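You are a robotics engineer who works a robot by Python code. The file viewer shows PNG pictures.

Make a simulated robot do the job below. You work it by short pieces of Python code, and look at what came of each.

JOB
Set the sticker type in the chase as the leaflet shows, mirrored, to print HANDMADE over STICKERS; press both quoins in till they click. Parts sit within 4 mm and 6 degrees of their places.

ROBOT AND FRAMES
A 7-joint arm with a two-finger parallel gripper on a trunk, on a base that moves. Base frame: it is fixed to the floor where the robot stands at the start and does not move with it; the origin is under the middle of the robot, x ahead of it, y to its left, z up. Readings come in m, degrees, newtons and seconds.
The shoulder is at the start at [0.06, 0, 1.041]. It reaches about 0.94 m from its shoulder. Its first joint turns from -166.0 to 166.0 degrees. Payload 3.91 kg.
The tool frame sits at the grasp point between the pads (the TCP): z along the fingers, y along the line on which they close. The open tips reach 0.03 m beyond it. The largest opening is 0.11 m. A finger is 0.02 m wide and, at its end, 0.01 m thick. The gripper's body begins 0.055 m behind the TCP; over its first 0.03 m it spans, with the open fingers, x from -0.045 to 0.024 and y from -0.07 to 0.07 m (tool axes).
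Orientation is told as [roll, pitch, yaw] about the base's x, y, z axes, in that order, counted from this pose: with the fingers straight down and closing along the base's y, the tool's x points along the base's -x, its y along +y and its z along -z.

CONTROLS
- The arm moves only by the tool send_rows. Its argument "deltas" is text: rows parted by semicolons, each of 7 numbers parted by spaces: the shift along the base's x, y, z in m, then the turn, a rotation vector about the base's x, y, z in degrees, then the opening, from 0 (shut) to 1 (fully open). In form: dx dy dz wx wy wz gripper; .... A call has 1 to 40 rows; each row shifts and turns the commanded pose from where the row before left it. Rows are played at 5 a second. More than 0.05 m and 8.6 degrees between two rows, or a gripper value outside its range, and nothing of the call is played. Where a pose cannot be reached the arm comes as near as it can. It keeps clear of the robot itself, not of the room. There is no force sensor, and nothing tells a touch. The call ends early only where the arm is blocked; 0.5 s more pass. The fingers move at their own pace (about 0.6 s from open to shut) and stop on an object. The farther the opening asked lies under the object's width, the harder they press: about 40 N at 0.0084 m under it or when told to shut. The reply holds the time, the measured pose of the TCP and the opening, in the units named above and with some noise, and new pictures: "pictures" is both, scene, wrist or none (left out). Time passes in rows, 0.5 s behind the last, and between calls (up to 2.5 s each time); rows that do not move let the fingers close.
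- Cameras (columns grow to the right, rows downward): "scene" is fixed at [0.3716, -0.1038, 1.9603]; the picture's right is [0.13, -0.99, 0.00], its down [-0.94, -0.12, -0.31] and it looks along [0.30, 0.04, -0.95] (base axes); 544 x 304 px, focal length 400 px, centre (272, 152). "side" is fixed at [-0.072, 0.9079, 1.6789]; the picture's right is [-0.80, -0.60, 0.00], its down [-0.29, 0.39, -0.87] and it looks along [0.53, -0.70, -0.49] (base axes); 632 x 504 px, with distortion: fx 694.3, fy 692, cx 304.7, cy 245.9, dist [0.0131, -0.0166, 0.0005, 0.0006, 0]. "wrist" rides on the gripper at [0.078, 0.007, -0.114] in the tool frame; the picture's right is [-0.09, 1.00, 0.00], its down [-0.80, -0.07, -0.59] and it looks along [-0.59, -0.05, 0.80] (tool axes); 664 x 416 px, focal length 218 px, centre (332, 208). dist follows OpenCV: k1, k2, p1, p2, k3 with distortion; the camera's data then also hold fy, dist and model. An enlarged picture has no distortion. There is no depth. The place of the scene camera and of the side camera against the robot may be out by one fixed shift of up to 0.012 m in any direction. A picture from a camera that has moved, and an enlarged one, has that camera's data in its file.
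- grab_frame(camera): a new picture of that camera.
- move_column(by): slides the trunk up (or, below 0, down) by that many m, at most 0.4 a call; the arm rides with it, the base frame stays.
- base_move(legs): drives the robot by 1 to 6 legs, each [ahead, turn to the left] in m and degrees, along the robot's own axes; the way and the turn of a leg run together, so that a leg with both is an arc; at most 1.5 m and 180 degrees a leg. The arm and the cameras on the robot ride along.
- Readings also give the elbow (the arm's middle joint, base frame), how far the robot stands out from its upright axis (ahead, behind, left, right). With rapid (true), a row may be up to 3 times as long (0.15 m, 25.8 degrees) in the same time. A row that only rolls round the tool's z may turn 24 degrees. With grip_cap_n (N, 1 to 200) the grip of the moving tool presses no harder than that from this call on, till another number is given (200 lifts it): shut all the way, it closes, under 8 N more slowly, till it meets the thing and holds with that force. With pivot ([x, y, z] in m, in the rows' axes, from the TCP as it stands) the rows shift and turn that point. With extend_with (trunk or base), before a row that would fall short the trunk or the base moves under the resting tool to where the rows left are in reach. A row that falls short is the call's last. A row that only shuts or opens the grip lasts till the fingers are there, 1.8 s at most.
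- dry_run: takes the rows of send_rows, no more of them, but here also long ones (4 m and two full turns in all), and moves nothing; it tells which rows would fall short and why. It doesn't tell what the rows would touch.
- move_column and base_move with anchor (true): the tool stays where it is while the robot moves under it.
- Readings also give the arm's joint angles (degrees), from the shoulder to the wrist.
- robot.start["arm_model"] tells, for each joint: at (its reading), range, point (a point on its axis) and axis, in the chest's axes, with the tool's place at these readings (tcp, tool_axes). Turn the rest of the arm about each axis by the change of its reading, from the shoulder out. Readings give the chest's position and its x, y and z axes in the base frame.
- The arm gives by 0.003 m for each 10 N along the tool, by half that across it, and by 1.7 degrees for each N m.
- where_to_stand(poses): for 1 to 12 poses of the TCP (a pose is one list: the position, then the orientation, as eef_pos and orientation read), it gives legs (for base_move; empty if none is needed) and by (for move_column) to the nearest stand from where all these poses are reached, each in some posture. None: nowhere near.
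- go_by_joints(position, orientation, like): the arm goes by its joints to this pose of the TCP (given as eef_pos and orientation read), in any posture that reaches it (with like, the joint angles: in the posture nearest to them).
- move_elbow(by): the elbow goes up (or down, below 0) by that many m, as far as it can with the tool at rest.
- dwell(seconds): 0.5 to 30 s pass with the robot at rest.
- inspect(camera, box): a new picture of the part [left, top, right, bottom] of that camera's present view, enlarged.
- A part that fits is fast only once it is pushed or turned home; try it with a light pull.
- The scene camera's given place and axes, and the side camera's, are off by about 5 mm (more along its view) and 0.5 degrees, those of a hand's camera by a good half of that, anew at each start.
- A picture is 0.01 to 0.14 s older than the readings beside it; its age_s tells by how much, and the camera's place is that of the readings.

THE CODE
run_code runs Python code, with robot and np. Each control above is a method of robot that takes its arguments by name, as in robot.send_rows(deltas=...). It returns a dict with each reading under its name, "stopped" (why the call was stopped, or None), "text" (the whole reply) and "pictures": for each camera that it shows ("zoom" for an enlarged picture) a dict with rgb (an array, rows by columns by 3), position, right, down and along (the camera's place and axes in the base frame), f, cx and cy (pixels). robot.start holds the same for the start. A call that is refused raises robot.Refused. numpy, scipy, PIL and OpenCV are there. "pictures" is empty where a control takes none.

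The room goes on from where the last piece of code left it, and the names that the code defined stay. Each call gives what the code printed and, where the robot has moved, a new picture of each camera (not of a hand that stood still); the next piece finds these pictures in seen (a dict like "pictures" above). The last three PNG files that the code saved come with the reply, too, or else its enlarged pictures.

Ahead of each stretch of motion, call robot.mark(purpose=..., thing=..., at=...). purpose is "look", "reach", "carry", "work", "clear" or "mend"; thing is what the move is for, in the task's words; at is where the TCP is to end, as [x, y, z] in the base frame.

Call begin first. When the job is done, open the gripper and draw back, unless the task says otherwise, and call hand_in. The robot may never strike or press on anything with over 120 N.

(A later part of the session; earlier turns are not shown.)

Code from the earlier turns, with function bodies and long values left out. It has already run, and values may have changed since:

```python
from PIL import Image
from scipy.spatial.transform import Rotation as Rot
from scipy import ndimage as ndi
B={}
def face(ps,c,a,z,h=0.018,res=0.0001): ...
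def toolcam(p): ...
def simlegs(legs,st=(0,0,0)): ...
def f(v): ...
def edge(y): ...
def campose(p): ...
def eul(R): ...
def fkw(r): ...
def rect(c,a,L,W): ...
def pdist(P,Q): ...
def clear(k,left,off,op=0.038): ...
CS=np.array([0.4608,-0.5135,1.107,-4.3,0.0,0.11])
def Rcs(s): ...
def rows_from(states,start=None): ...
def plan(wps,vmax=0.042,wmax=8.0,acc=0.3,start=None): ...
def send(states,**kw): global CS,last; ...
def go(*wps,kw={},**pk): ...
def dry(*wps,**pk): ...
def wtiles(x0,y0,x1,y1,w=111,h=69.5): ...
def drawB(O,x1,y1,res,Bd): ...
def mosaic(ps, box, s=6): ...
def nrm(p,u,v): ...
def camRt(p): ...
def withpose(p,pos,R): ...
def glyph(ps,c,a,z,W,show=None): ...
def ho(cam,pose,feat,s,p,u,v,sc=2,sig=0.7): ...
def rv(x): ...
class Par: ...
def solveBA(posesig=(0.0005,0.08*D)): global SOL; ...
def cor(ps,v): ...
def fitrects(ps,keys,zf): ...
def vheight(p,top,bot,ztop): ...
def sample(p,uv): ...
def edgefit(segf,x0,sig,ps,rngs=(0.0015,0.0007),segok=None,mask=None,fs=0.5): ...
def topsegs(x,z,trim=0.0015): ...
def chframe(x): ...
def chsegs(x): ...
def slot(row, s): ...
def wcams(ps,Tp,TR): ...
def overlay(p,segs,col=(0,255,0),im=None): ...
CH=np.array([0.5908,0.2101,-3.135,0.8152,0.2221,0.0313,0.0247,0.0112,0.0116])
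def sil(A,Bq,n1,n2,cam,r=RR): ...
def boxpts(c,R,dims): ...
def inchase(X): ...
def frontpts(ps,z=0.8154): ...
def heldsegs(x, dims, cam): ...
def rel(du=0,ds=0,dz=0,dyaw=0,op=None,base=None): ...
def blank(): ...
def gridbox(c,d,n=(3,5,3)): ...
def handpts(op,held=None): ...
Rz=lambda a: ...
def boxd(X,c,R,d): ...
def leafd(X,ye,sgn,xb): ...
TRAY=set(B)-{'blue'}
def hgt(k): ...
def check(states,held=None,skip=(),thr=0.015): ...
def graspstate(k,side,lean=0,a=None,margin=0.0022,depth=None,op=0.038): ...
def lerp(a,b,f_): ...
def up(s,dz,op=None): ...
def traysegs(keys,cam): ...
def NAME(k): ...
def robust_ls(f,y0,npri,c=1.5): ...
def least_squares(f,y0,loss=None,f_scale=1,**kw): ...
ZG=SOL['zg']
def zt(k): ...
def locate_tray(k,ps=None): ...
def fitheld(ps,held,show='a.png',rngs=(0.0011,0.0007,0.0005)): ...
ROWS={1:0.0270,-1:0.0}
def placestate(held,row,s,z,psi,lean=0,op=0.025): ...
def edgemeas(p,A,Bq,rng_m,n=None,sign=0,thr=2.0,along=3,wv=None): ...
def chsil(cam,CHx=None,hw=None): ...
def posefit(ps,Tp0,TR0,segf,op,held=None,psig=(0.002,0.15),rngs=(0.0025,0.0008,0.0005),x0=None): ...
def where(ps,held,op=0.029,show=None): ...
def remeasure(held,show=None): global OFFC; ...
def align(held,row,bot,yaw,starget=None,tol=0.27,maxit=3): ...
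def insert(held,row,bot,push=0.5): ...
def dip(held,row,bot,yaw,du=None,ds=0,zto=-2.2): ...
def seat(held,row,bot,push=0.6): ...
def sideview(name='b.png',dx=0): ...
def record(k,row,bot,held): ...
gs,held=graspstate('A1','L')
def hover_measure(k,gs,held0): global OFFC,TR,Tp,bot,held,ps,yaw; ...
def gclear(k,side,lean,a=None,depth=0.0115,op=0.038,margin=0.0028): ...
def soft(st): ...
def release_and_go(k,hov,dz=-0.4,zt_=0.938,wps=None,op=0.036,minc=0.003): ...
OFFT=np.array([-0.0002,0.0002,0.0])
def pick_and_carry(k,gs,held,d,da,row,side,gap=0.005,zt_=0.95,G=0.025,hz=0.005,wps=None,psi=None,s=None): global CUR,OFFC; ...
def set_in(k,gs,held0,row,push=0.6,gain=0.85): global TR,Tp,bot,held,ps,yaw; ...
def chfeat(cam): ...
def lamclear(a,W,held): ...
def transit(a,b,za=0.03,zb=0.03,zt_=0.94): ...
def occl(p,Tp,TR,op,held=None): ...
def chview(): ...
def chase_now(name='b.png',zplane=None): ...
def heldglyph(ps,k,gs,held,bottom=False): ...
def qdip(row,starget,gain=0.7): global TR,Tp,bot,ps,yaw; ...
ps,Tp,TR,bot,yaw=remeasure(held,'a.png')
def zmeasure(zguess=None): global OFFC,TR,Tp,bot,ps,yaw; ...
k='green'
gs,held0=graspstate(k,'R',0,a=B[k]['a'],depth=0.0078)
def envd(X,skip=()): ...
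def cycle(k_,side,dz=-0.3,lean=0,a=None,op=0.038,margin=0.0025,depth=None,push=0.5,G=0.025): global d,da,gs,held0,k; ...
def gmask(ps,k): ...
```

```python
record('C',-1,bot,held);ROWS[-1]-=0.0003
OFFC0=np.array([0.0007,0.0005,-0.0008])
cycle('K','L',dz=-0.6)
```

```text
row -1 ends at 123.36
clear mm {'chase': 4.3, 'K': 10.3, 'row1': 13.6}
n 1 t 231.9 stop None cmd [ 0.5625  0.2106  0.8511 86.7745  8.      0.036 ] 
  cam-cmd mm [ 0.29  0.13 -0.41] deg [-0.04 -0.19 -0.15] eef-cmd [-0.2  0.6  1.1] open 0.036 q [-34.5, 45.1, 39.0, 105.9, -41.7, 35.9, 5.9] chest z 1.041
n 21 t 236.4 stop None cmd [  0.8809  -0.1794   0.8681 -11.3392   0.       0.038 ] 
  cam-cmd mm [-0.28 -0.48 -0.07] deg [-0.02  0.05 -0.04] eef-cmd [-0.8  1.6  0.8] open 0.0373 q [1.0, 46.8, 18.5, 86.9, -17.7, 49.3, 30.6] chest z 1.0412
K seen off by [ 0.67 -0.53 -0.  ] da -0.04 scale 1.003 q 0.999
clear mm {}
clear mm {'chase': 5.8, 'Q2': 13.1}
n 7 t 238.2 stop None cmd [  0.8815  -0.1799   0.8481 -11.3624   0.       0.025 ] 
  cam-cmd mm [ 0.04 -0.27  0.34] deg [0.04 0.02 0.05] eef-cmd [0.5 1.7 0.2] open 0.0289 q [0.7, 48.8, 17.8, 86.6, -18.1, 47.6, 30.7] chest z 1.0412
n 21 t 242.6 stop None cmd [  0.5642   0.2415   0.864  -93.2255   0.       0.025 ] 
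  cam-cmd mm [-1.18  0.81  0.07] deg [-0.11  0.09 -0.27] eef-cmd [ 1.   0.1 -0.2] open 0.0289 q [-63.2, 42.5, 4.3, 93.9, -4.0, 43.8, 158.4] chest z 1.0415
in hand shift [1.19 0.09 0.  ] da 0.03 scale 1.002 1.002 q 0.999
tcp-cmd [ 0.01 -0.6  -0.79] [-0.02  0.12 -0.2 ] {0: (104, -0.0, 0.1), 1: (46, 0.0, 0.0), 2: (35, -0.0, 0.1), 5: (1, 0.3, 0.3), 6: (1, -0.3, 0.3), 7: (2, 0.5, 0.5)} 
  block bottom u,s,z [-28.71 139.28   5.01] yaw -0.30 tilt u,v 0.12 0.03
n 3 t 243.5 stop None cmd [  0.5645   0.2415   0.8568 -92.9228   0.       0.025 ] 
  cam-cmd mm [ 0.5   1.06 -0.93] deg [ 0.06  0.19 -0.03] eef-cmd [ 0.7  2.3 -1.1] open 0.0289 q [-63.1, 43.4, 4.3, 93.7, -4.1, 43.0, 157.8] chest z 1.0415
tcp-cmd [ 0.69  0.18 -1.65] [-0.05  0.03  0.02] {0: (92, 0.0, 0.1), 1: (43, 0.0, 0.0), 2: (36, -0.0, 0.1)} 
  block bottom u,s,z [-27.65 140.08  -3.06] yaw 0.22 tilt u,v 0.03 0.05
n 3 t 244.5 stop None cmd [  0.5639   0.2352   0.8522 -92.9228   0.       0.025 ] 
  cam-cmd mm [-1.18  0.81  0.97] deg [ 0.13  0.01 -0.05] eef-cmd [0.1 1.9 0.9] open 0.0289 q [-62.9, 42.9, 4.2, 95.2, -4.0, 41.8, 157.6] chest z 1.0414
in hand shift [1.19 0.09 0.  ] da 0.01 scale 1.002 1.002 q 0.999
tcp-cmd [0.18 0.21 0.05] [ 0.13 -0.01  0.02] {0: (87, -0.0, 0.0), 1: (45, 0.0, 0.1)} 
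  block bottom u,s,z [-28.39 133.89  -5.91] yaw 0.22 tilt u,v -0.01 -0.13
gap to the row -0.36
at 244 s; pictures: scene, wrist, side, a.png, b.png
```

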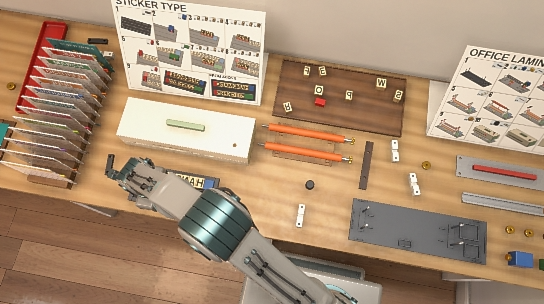

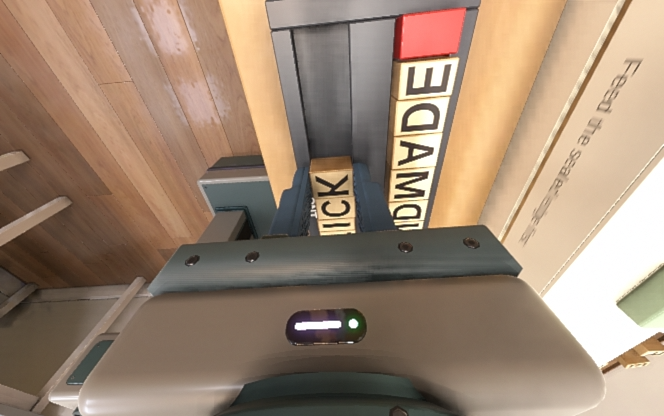

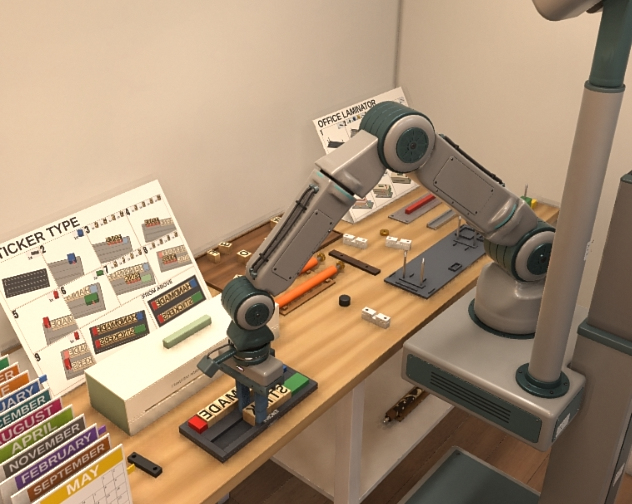

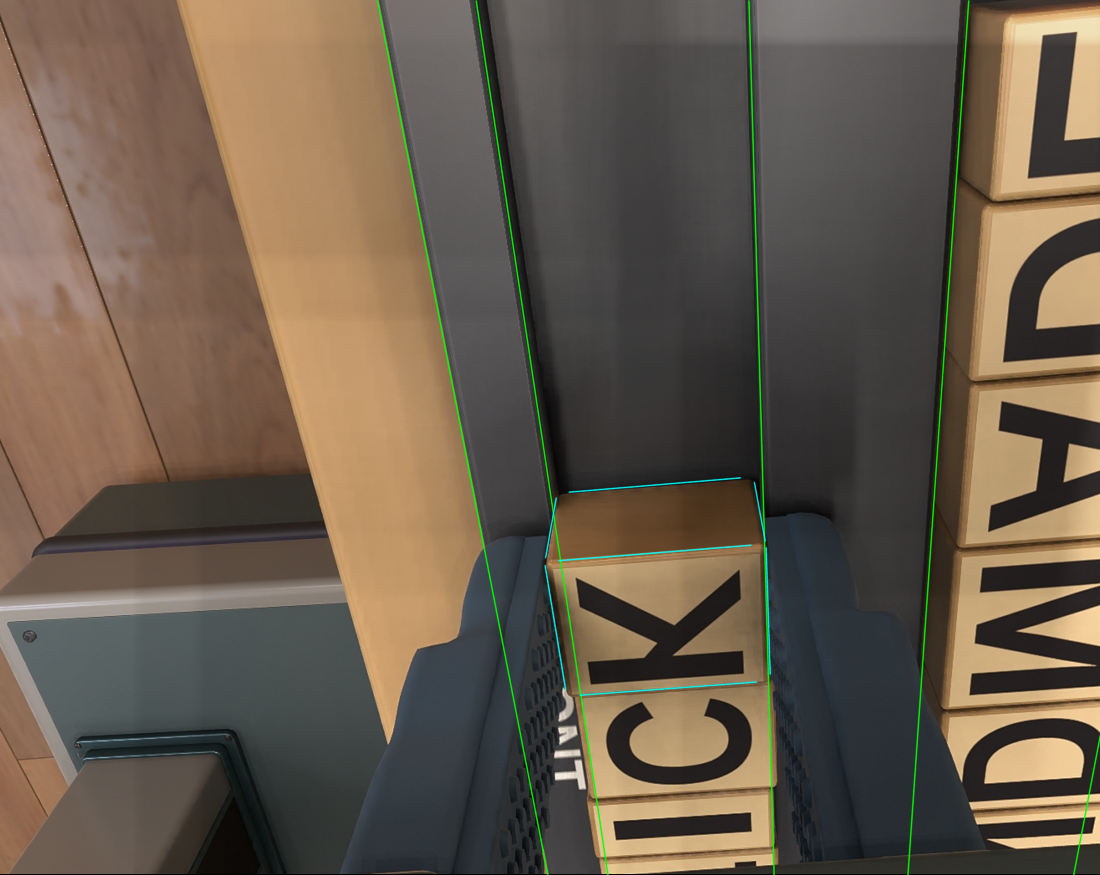

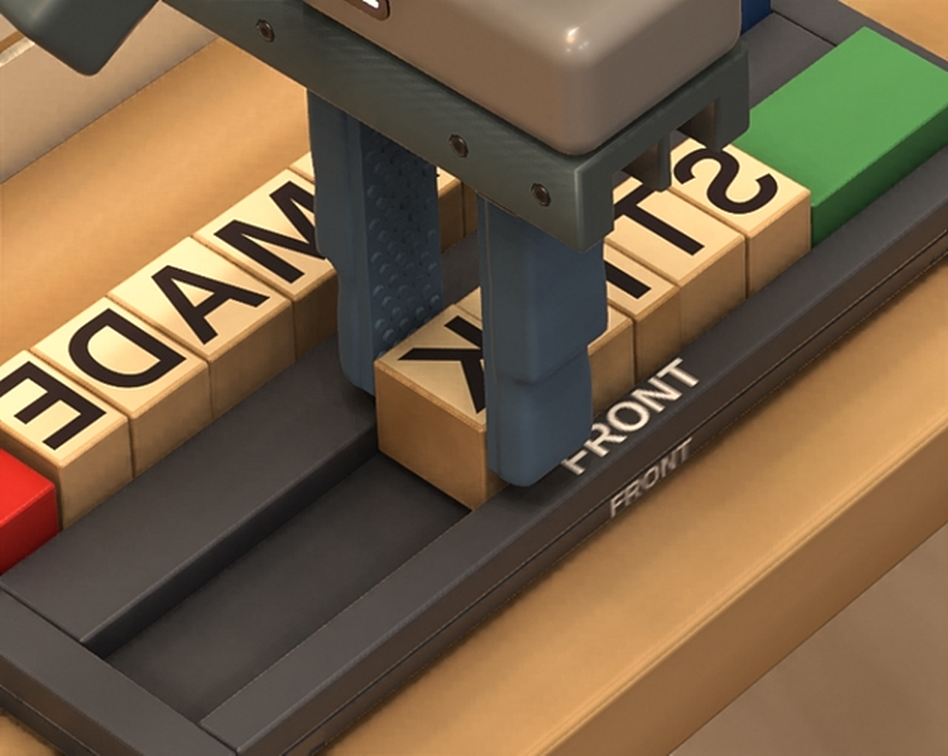

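```python
record('K',-1,bot,held)
robot.mark(purpose='carry',thing='type K',at=list(map(float,rel(0,0,-1.8)[:3])));send([rel(0.2,0.1,-1.8)])
k='E1';gs,held0=graspstate(k,'R',20,depth=0.0115,op=0.057,margin=0.0028)
a_=np.radians(B[k]['a']);shift=0.011*np.array([np.cos(a_),np.sin(a_),0]);gsh=gs.copy();gsh[:3]+=shift
print({n:round(x*1e3,1) for n,x in envd(gsh[:3]+handpts(0.057)@Rcs(gsh).T).items() if x<0.025})
def wpsE(a,b):
    W=transit(a,b,zb=0.02)
    W[0][5]=0.038;return W
release_and_go(k,up(gsh,0.02),dz=-0.2,minc=0.006,wps=wpsE)
d,da=locate_tray(k);sideview();
```

```text
row -1 ends at 145.10
n 1 t 245.0 stop None cmd [  0.5641   0.2352   0.8504 -92.9228   0.       0.025 ] 
  cam-cmd mm [-1.11  3.05  0.16] deg [-0.05  0.22  0.02] eef-cmd [-0.5  1.9  0.6] open 0.0289 q [-63.0, 43.3, 4.2, 95.0, -4.1, 41.8, 157.6] chest z 1.0415
{'wall': 9.6, 'O': 5.5, 'E1': 2.5}
clear mm {'wall': 9.6, 'chase': 4.5, 'O': 11.8, 'E1': 8.9, 'row1': 13.1}
n 1 t 245.5 stop None cmd [  0.5641   0.2352   0.8502 -92.9228   0.       0.036 ] 
  cam-cmd mm [-1.    3.04  0.17] deg [-0.05  0.21  0.01] eef-cmd [-0.4  1.9  0.5] open 0.0362 q [-63.0, 43.4, 4.1, 94.9, -4.0, 41.8, 157.6] chest z 1.0415
n 22 t 250.2 stop None cmd [  1.0092  -0.1808   0.8687 -73.1622  20.       0.057 ] 
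  cam-cmd mm [-0.81  0.94  0.31] deg [-0.12 -0.19 -0.31] eef-cmd [0.4 0.7 2.1] open 0.0571 q [-16.9, 65.6, -3.8, 47.4, -18.1, 66.0, 91.7] chest z 1.0407
E1 seen off by [-0.56  0.65  0.  ] da 0.30 scale 0.998 q 0.999
at 250 s; pictures: scene, wrist, side, a.png, b.png
```

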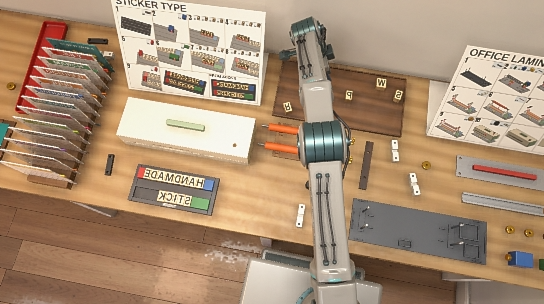

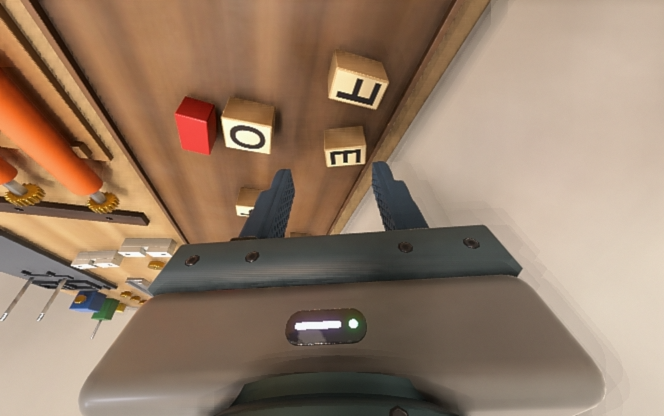

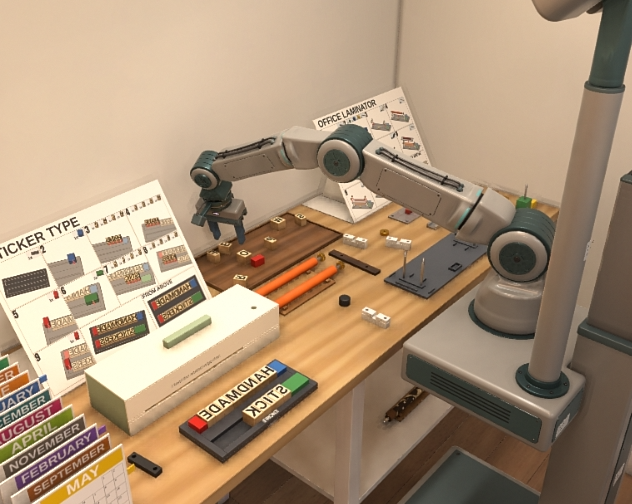

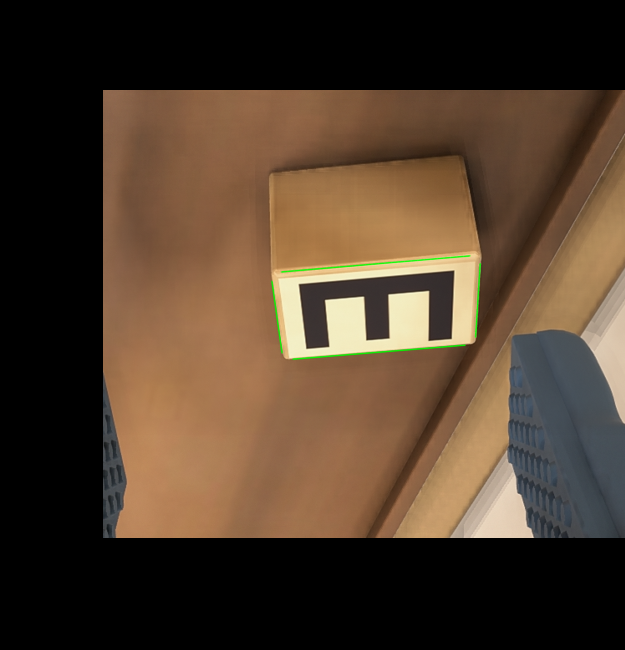

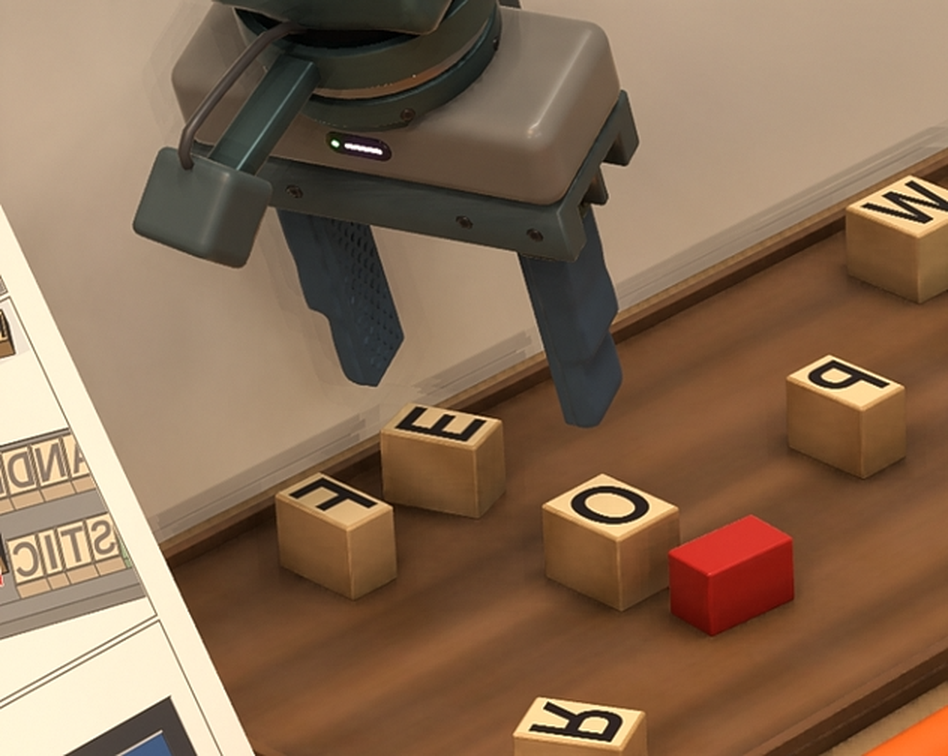

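```python
CUR='type E';g=gsh.copy();g[:3]+=d*[0.2,0.55,0]-OFFT+[0,0,-0.0003];g[3]+=da*0.8
st=plan([lerp(CS,g,0.5)*[0,0,1,0,0,0]+g*[1,1,0,1,1,1],g],acc=0.12);check(st,skip=(k,),thr=0.012)
robot.mark(purpose='reach',thing=CUR,at=list(map(float,g[:3])))
send(st+[up(g,0,o_) for o_ in (0.057,0.049,0.041,0.033,0.0235,0.0235)])
ps=wtiles(275,125,395,215);held=heldglyph(ps,k,gs,held0)
m=wcams([mosaic(ps,[275,125,395,215],7)],np.zeros(3),np.eye(3))[0];Image.fromarray(overlay(m,heldsegs(np.r_[held[0],Rot.from_matrix(held[1]).as_rotvec(),held[2][0]],held[2],SOL['Mp']))).save('a.png');sideview();
```

```text
clear mm {'wall': 9.6, 'O': 5.6}
n 10 t 253.3 stop None cmd [  1.0092  -0.1806   0.8484 -72.926   20.       0.0235] 
  cam-cmd mm [ 0.34  0.45 -0.45] deg [-0.11 -0.12  0.  ] eef-cmd [1.2 0.5 1.3] open 0.0289 q [-17.0, 67.0, -4.0, 47.9, -18.2, 64.1, 91.9] chest z 1.0407
in hand shift [-0.19 -0.08  0.07] da -0.23 scale 1.001 0.996 q 0.998
at 253 s; pictures: scene, wrist, side, a.png, b.png
```

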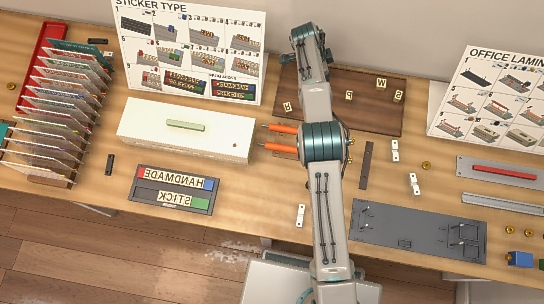

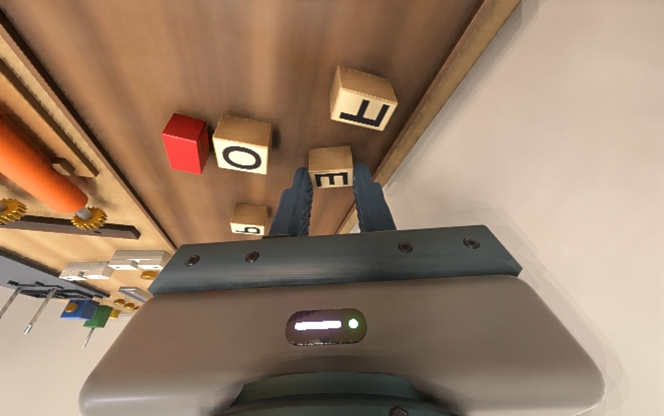

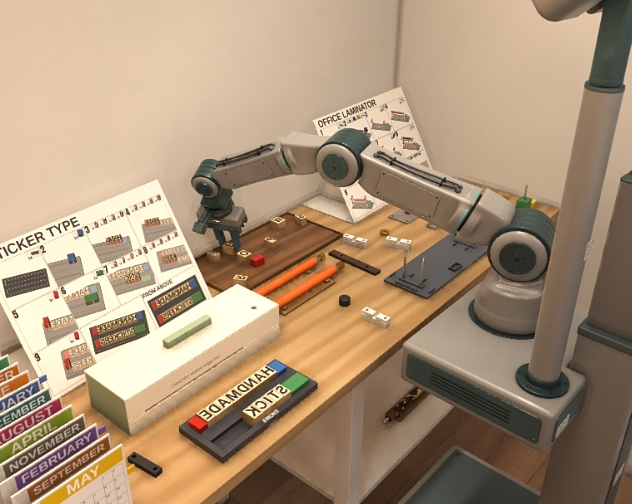

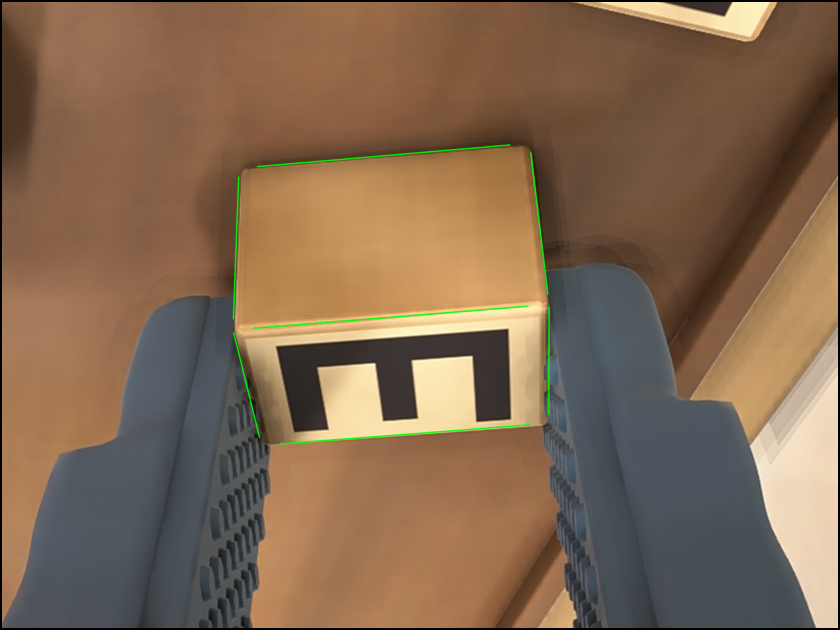

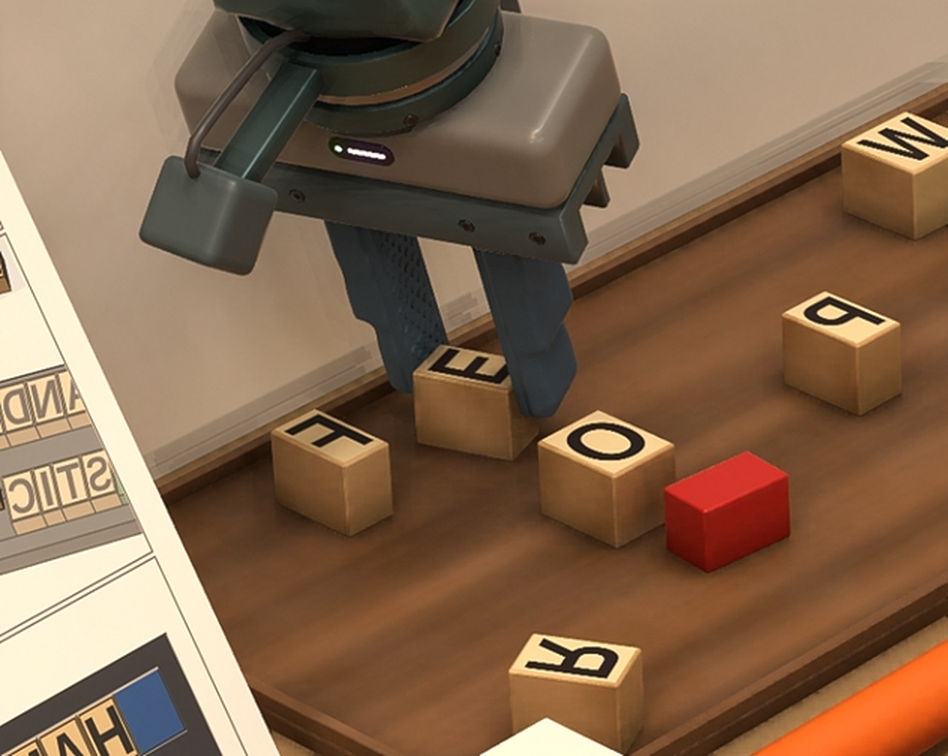

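```python
TRAY.discard(k);OFFC0=np.array([0.0006,0.0005,-0.0005]);ROWS[-1]=0.1454
t=placestate(held,-1,ROWS[-1]+0.005+held[2][0]/2,0.005,CH[2]+90-0.0,20,0.0235)
st=soft(plan(transit(CS.copy(),t,za=0.032,zb=0.028),acc=0.2));b=check(st,held)
txt=robot.dry_run(deltas=rows_from(st))['text'];print(txt);assert 'every row' in txt and min(v for n,v in b.items() if n!='chase')>0.005
robot.mark(purpose='carry',thing=CUR,at=list(map(float,t[:3]-[0,0,0.013])));send(st);OFFC=OFFC0.copy()
hover_measure(k,gs,held0);set_in(k,gs,held0,-1,gain=0.5,push=0.5)
```

```text
clear mm {'wall': 9.6, 'chase': 5.5}
every row is in reach
n 29 t 259.6 stop None cmd [ 0.5651  0.2572  0.8643 86.8745 20.      0.0235] 
  cam-cmd mm [2.32 0.9  0.14] deg [ 0.32 -0.04 -0.19] eef-cmd [0.9 2.  1.6] open 0.0289 q [-33.7, 46.1, 40.8, 104.7, -45.9, 25.3, 9.1] chest z 1.0411
in hand shift [-0.12 -0.08  0.04] da -0.19 scale 1.001 0.997 q 0.998
tcp-cmd [ 1.01  0.68 -0.2 ] [ 0.11 -0.04 -0.12] {1: (55, 0.0, 0.1), 2: (26, -0.0, 0.0), 4: (5, 0.9, 0.9), 5: (10, -0.4, 0.4), 6: (5, -1.1, 1.1), 7: (5, 2.9, 2.9), 8: (9, -0.3, 0.3), 9: (5, 1.1, 1.1)} 
  block bottom u,s,z [-27.56 159.54   5.31] yaw -0.12 tilt u,v -0.03 -0.11
n 3 t 260.4 stop None cmd [ 0.5649  0.2572  0.8568 86.8745 20.      0.0235] 
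  cam-cmd mm [ 1.52  3.38 -1.24] deg [ 0.18  0.04 -0.24] eef-cmd [ 0.6  2.2 -0.6] open 0.0289 q [-34.5, 46.7, 39.8, 104.7, -46.5, 24.4, 9.7] chest z 1.0411
tcp-cmd [ 0.67  1.46 -0.75] [ 0.1  -0.04 -0.08] {1: (51, -0.0, 0.1), 2: (26, -0.0, 0.0), 4: (5, 1.2, 1.2), 5: (10, -0.1, 0.1), 6: (10, -0.7, 0.7), 7: (5, 3.4, 3.4), 8: (10, -0.1, 0.1), 9: (5, 1.2, 1.2)} 
  block bottom u,s,z [-28.18 160.29  -2.76] yaw -0.08 tilt u,v -0.03 -0.10
n 3 t 261.6 stop None cmd [ 0.5647  0.2508  0.852  86.8745 20.      0.0235] 
  cam-cmd mm [0.4  2.47 0.66] deg [ 0.21  0.05 -0.27] eef-cmd [0.9 1.5 1.1] open 0.0289 q [-34.3, 46.4, 39.0, 106.1, -47.0, 23.0, 10.1] chest z 1.0411
in hand shift [-0.12 -0.08  0.04] da -0.19 scale 1.001 0.997 q 0.998
tcp-cmd [ 0.71  1.11 -0.14] [ 0.18 -0.05 -0.09] {1: (49, 0.0, 0.1), 2: (27, -0.1, 0.1), 4: (5, 0.5, 0.5), 5: (5, -0.6, 0.6), 6: (5, -1.3, 1.3), 7: (5, 2.1, 2.1), 8: (5, -0.6, 0.6), 9: (9, 0.8, 0.8)} 
  block bottom u,s,z [-27.99 153.55  -6.98] yaw -0.09 tilt u,v -0.04 -0.19
gap to the row -0.78
at 262 s; pictures: scene, wrist, side, a.png, b.png
```

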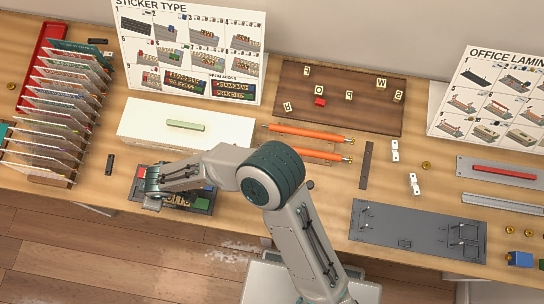

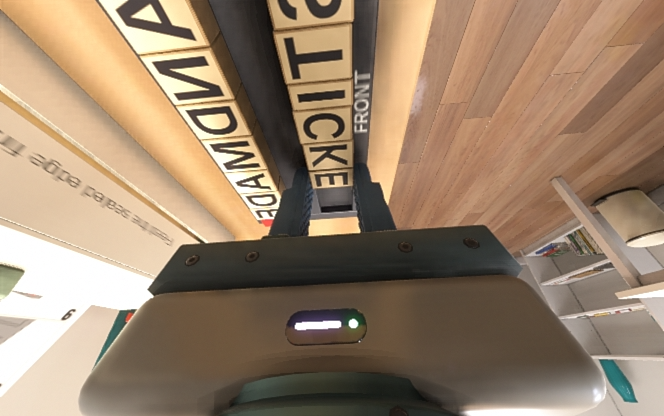

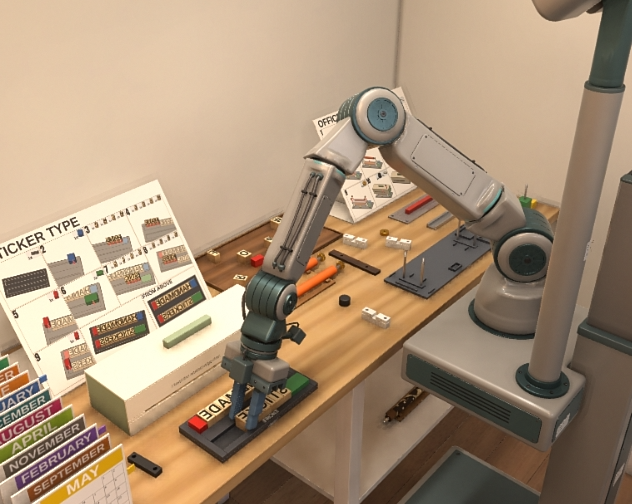

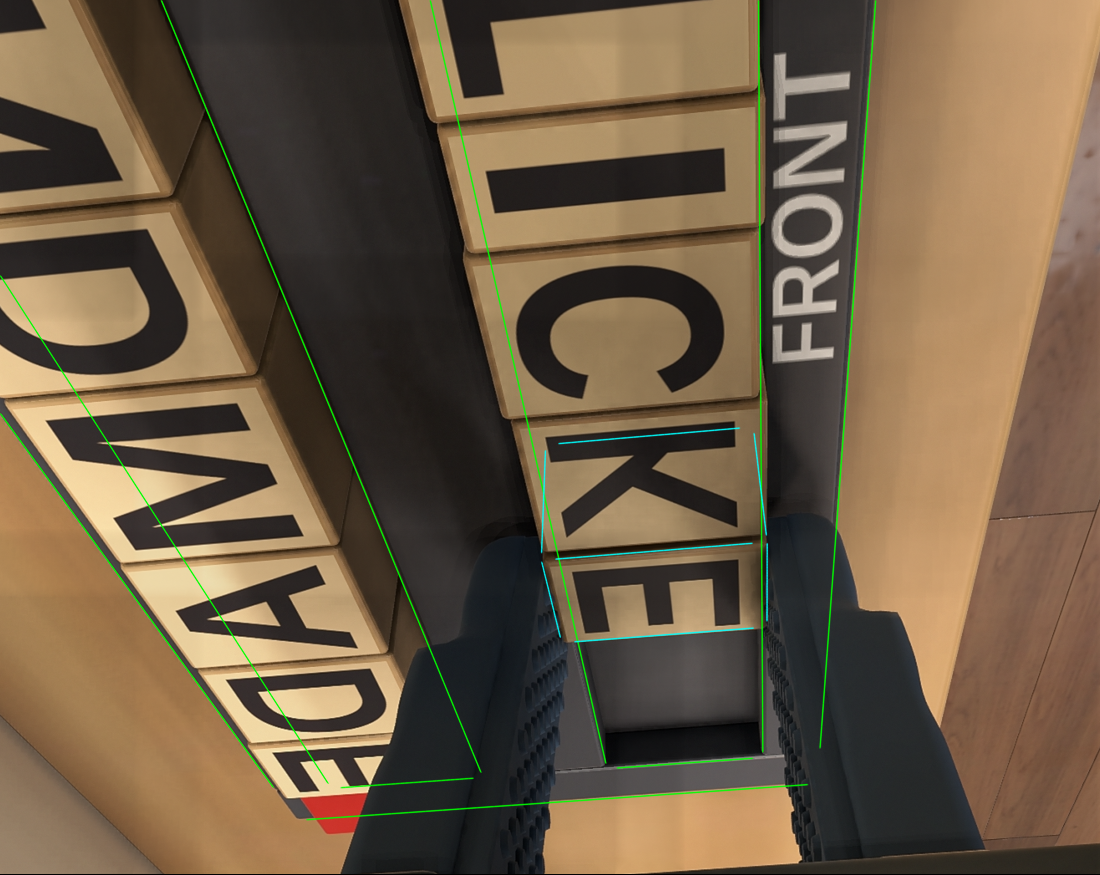

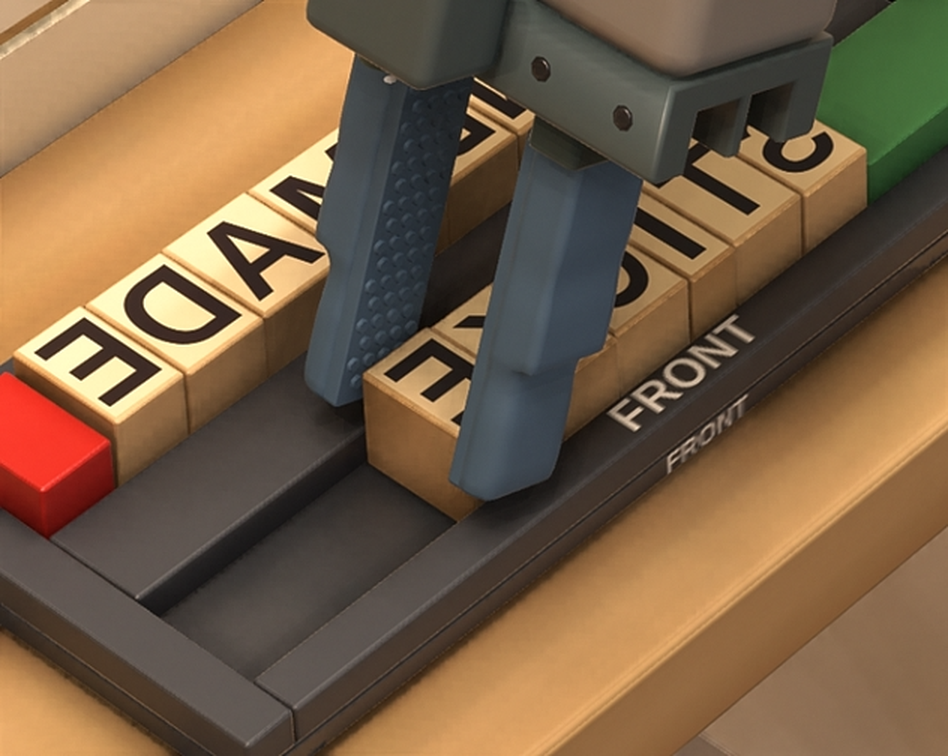

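```python
record('E1',-1,bot,held);ROWS[-1]+=0.0003
OFFC0=np.array([0.0005,0.0003,-0.0008])
cycle('R','L',dz=-0.8)
```

```text
row -1 ends at 162.48
clear mm {'chase': 3.8, 'R': 10.3, 'row1': 13.7}
n 1 t 262.4 stop None cmd [ 0.5647  0.2508  0.8512 86.8745 20.      0.036 ] 
  cam-cmd mm [1.85 2.07 0.29] deg [ 0.27  0.   -0.22] eef-cmd [0.6 0.8 1.9] open 0.036 q [-34.3, 46.3, 39.0, 106.2, -47.0, 22.9, 10.1] chest z 1.0411
n 19 t 266.4 stop None cmd [  0.8841  -0.0882   0.8681 113.383    0.       0.038 ] 
  cam-cmd mm [2.45 0.45 0.01] deg [ 0.29 -0.15 -0.07] eef-cmd [1.9 0.7 0.9] open 0.038 q [9.7, 59.6, 51.1, 81.2, -49.0, 62.6, -67.4] chest z 1.0409
R seen off by [-0.61 -0.63  0.  ] da 0.07 scale 0.994 q 0.999
clear mm {}
clear mm {'chase': 5.8}
n 7 t 268.1 stop None cmd [  0.884   -0.0887   0.8481 113.4276   0.       0.025 ] 
  cam-cmd mm [2.74 0.49 0.48] deg [ 0.36 -0.18 -0.26] eef-cmd [0.7 0.4 0.2] open 0.0291 q [9.2, 61.1, 49.9, 81.6, -49.9, 60.6, -66.9] chest z 1.0409
n 34 t 275.4 stop None cmd [  0.5665   0.2813   0.864  -93.2255   0.       0.025 ] 
  cam-cmd mm [-1.01  0.94 -0.15] deg [-0.07  0.23  0.12] eef-cmd [-0.1  0.4  1.2] open 0.0291 q [-65.3, 47.0, 3.9, 84.4, -3.6, 48.7, 159.1] chest z 1.0404
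in hand shift [-0.42  0.09  0.  ] da 0.04 scale 0.999 0.996 q 0.999
tcp-cmd [-0.16  0.29 -0.99] [-0.11  0.11  0.18] {0: (82, -0.0, 0.1), 1: (20, 0.0, 0.1), 2: (59, -0.0, 0.0), 8: (4, -0.3, 0.3), 9: (5, 0.4, 0.4)} 
  block bottom u,s,z [-28.73 176.98   4.81] yaw 0.08 tilt u,v 0.10 0.11
n 3 t 276.5 stop None cmd [  0.5669   0.2813   0.857  -93.2255   0.       0.025 ] 
  cam-cmd mm [ 0.87  2.02 -0.88] deg [-0.04  0.24  0.16] eef-cmd [1.5 1.4 1.1] open 0.0291 q [-65.3, 47.7, 3.8, 84.3, -3.6, 48.2, 159.0] chest z 1.0404
tcp-cmd [ 0.68  0.41 -0.81] [-0.09  0.06  0.21] {0: (72, -0.0, 0.1), 1: (18, 0.0, 0.0), 2: (60, -0.0, 0.0), 8: (3, 0.1, 0.1)} 
  block bottom u,s,z [-27.49 177.16  -2.02] yaw 0.11 tilt u,v 0.05 0.09
n 3 t 277.3 stop None cmd [  0.5663   0.2762   0.8514 -93.2255   0.       0.025 ] 
  cam-cmd mm [-0.83  2.16  1.53] deg [0.08 0.18 0.11] eef-cmd [0.7 1.8 0.3] open 0.0291 q [-65.1, 47.5, 3.8, 85.7, -3.5, 46.8, 158.8] chest z 1.0404
in hand shift [-0.42  0.08  0.  ] da 0.03 scale 0.999 0.996 q 0.999
tcp-cmd [ 0.58  0.94 -0.27] [0.03 0.01 0.19] {0: (64, -0.0, 0.1), 1: (20, -0.0, 0.0), 2: (59, -0.0, 0.1), 8: (2, -0.1, 0.1)} 
  block bottom u,s,z [-27.94 172.65  -7.07] yaw 0.09 tilt u,v 0.01 -0.03
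gap to the row 0.12
at 277 s; pictures: scene, wrist, side, a.png, b.png
```

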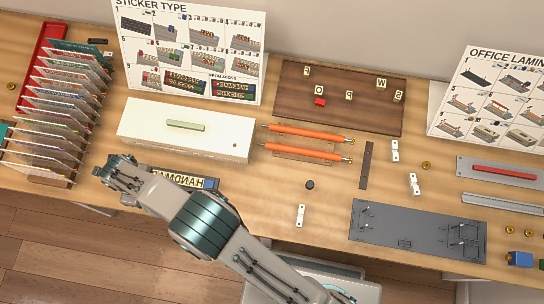

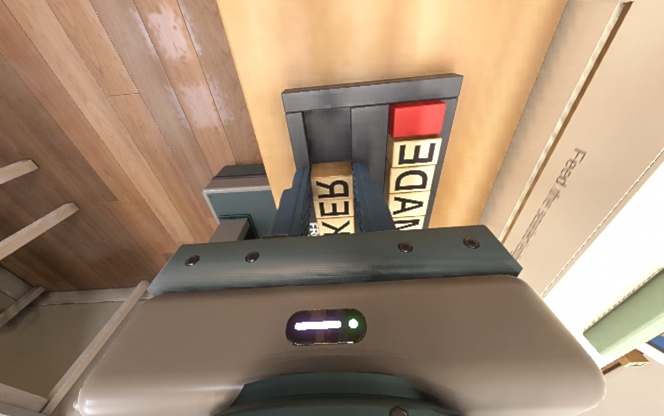

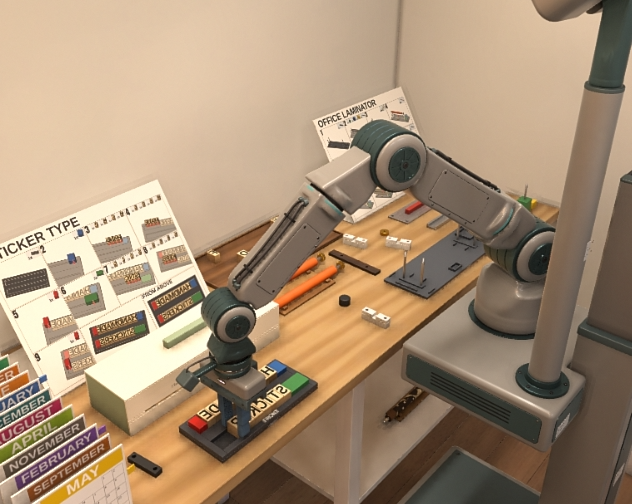

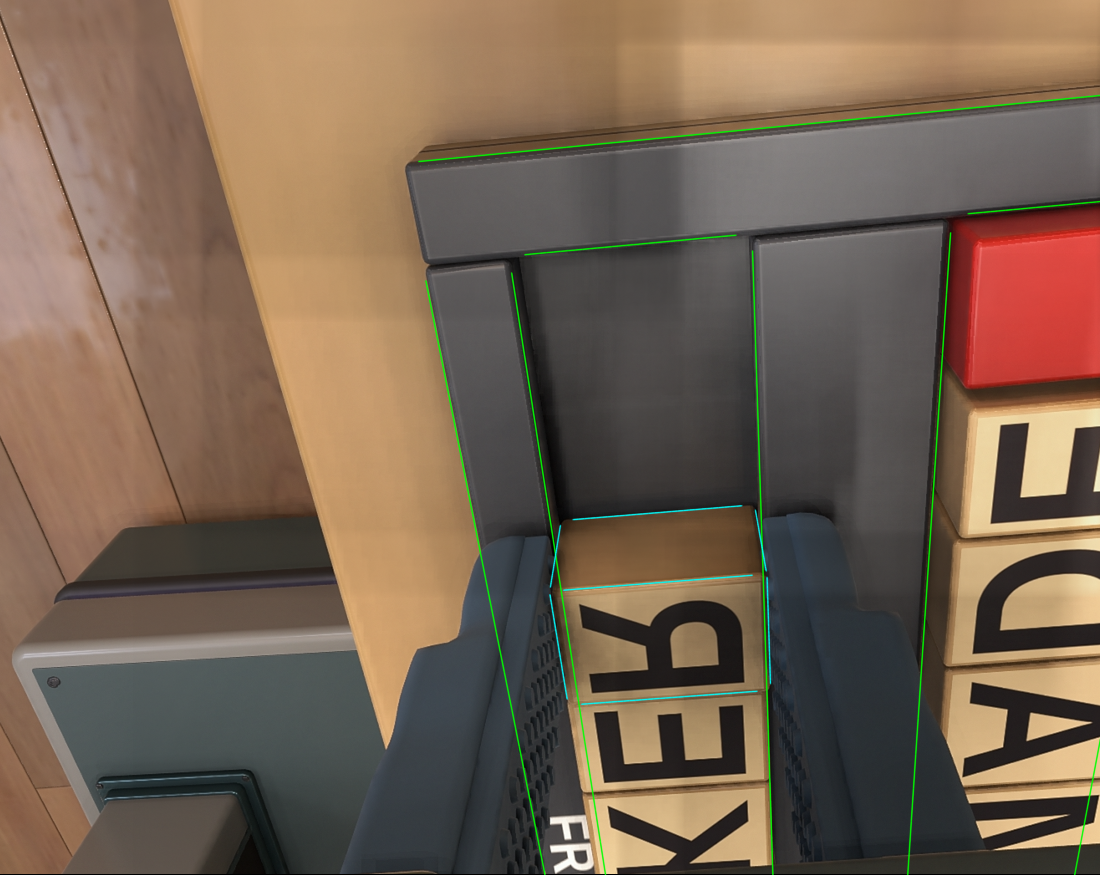

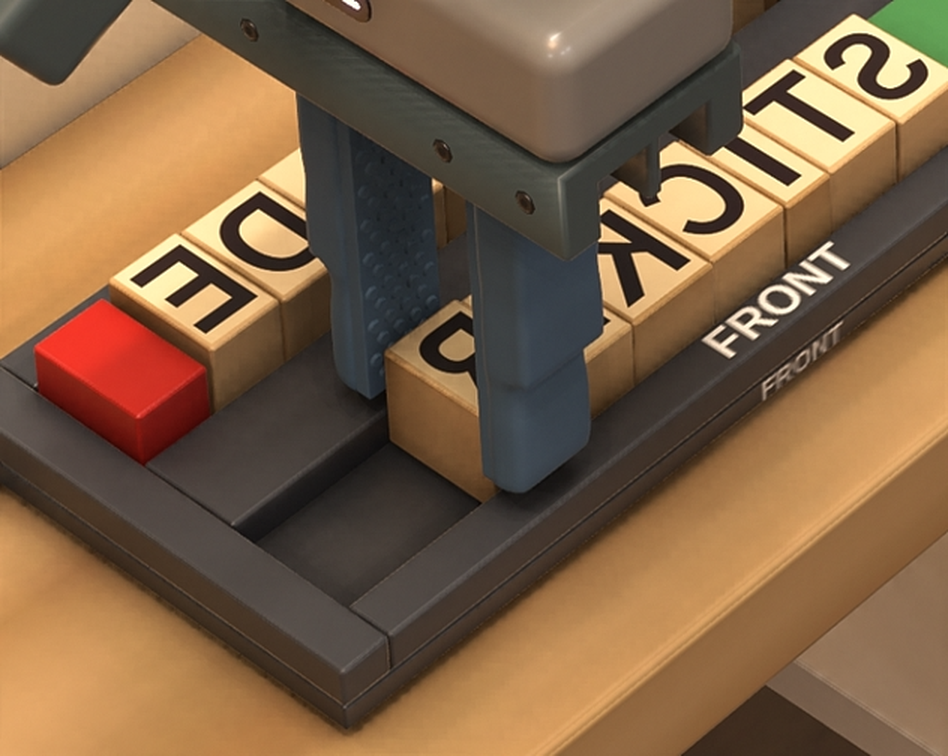

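```python
record('R',-1,bot,held)
OFFC0=np.array([0.0008,0.0005,-0.0007])
cycle('S1','R',dz=-0.8,push=0.3)
```

```text
row -1 ends at 182.41
clear mm {'lam': 14.9, 'chase': 4.9, 'S1': 10.3, 'row1': 13.4}
n 1 t 277.9 stop None cmd [  0.5663   0.2762   0.8506 -93.2255   0.       0.036 ] 
  cam-cmd mm [0.31 0.95 0.16] deg [0.14 0.22 0.21] eef-cmd [2.1 2.  1.9] open 0.0363 q [-65.1, 47.5, 3.8, 85.8, -3.5, 46.7, 158.8] chest z 1.0405
n 27 t 283.5 stop None cmd [   0.9665   -0.423     0.8681 -102.6462    0.        0.038 ] 
  cam-cmd mm [-1.65  0.6  -0.2 ] deg [ 0.04 -0.09  0.27] eef-cmd [0.4 0.3 0.8] open 0.0379 q [9.2, 61.6, -3.3, 53.5, 3.4, 64.9, 85.8] chest z 1.0409
S1 seen off by [ 1.03  1.15 -0.  ] da -0.10 scale 0.996 q 0.999
clear mm {}
clear mm {'chase': 5.7}
n 7 t 285.3 stop None cmd [   0.9673   -0.4225    0.8481 -102.7088    0.        0.025 ] 
  cam-cmd mm [0.94 1.13 0.27] deg [ 0.05 -0.11 -0.2 ] eef-cmd [ 1.2 -0.5  0.2] open 0.0292 q [9.0, 63.6, -3.4, 53.0, 3.6, 63.4, 86.4] chest z 1.0409
n 33 t 292.1 stop None cmd [ 0.5673  0.3007  0.8639 86.7745  0.      0.025 ] 
  cam-cmd mm [2.57 1.96 1.11] deg [ 0.06 -0.1  -0.3 ] eef-cmd [2.4 1.3 0. ] open 0.0292 q [-46.0, 55.7, 38.6, 79.5, -37.5, 57.9, 1.5] chest z 1.0406
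in hand shift [-0.88 -0.09  0.  ] da 0.49 scale 1.001 1.007 q 0.998
tcp-cmd [ 1.04  0.95 -0.57] [ 0.16  0.09 -0.13] {0: (91, -0.0, 0.1), 1: (52, 0.1, 0.2), 2: (32, -0.0, 0.1), 4: (5, 0.8, 0.9), 8: (6, -1.2, 1.2), 9: (5, 0.7, 0.7)} 
  block bottom u,s,z [-27.86 198.33   5.13] yaw -0.23 tilt u,v 0.10 -0.15
n 3 t 293.1 stop None cmd [ 0.5672  0.3008  0.8566 86.7745  0.      0.025 ] 
  cam-cmd mm [ 2.41  2.48 -0.97] deg [ 0.08  0.02 -0.31] eef-cmd [0.5 1.3 1.3] open 0.0292 q [-46.2, 56.2, 38.2, 79.6, -37.7, 57.2, 1.7] chest z 1.0406
tcp-cmd [ 0.73  0.9  -0.37] [ 0.17  0.11 -0.15] {0: (82, -0.0, 0.1), 1: (49, 0.1, 0.2), 2: (32, -0.0, 0.1), 4: (5, 0.9, 0.9), 8: (8, -1.1, 1.1), 9: (5, 0.8, 0.8)} 
  block bottom u,s,z [-28.25 198.27  -2.01] yaw -0.25 tilt u,v 0.12 -0.16
n 3 t 293.9 stop None cmd [ 0.567   0.294   0.851  86.7745  0.      0.025 ] 
  cam-cmd mm [ 1.32  1.27 -0.24] deg [ 0.17 -0.05 -0.29] eef-cmd [0.5 1.7 1.6] open 0.0292 q [-45.7, 55.8, 37.9, 81.5, -38.0, 55.7, 2.1] chest z 1.0406
in hand shift [-0.88 -0.1   0.  ] da 0.50 scale 1.001 1.007 q 0.998
tcp-cmd [ 0.47  1.25 -0.03] [ 0.31  0.05 -0.12] {0: (86, -0.0, 0.1), 1: (48, 0.1, 0.2), 2: (31, -0.0, 0.1), 4: (5, 0.5, 0.5), 8: (5, -1.3, 1.3), 9: (5, 0.5, 0.5)} 
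  block bottom u,s,z [-28.32 192.01  -7.26] yaw -0.22 tilt u,v 0.07 -0.30
gap to the row 0.14
at 294 s; pictures: scene, wrist, side, a.png, b.png
```

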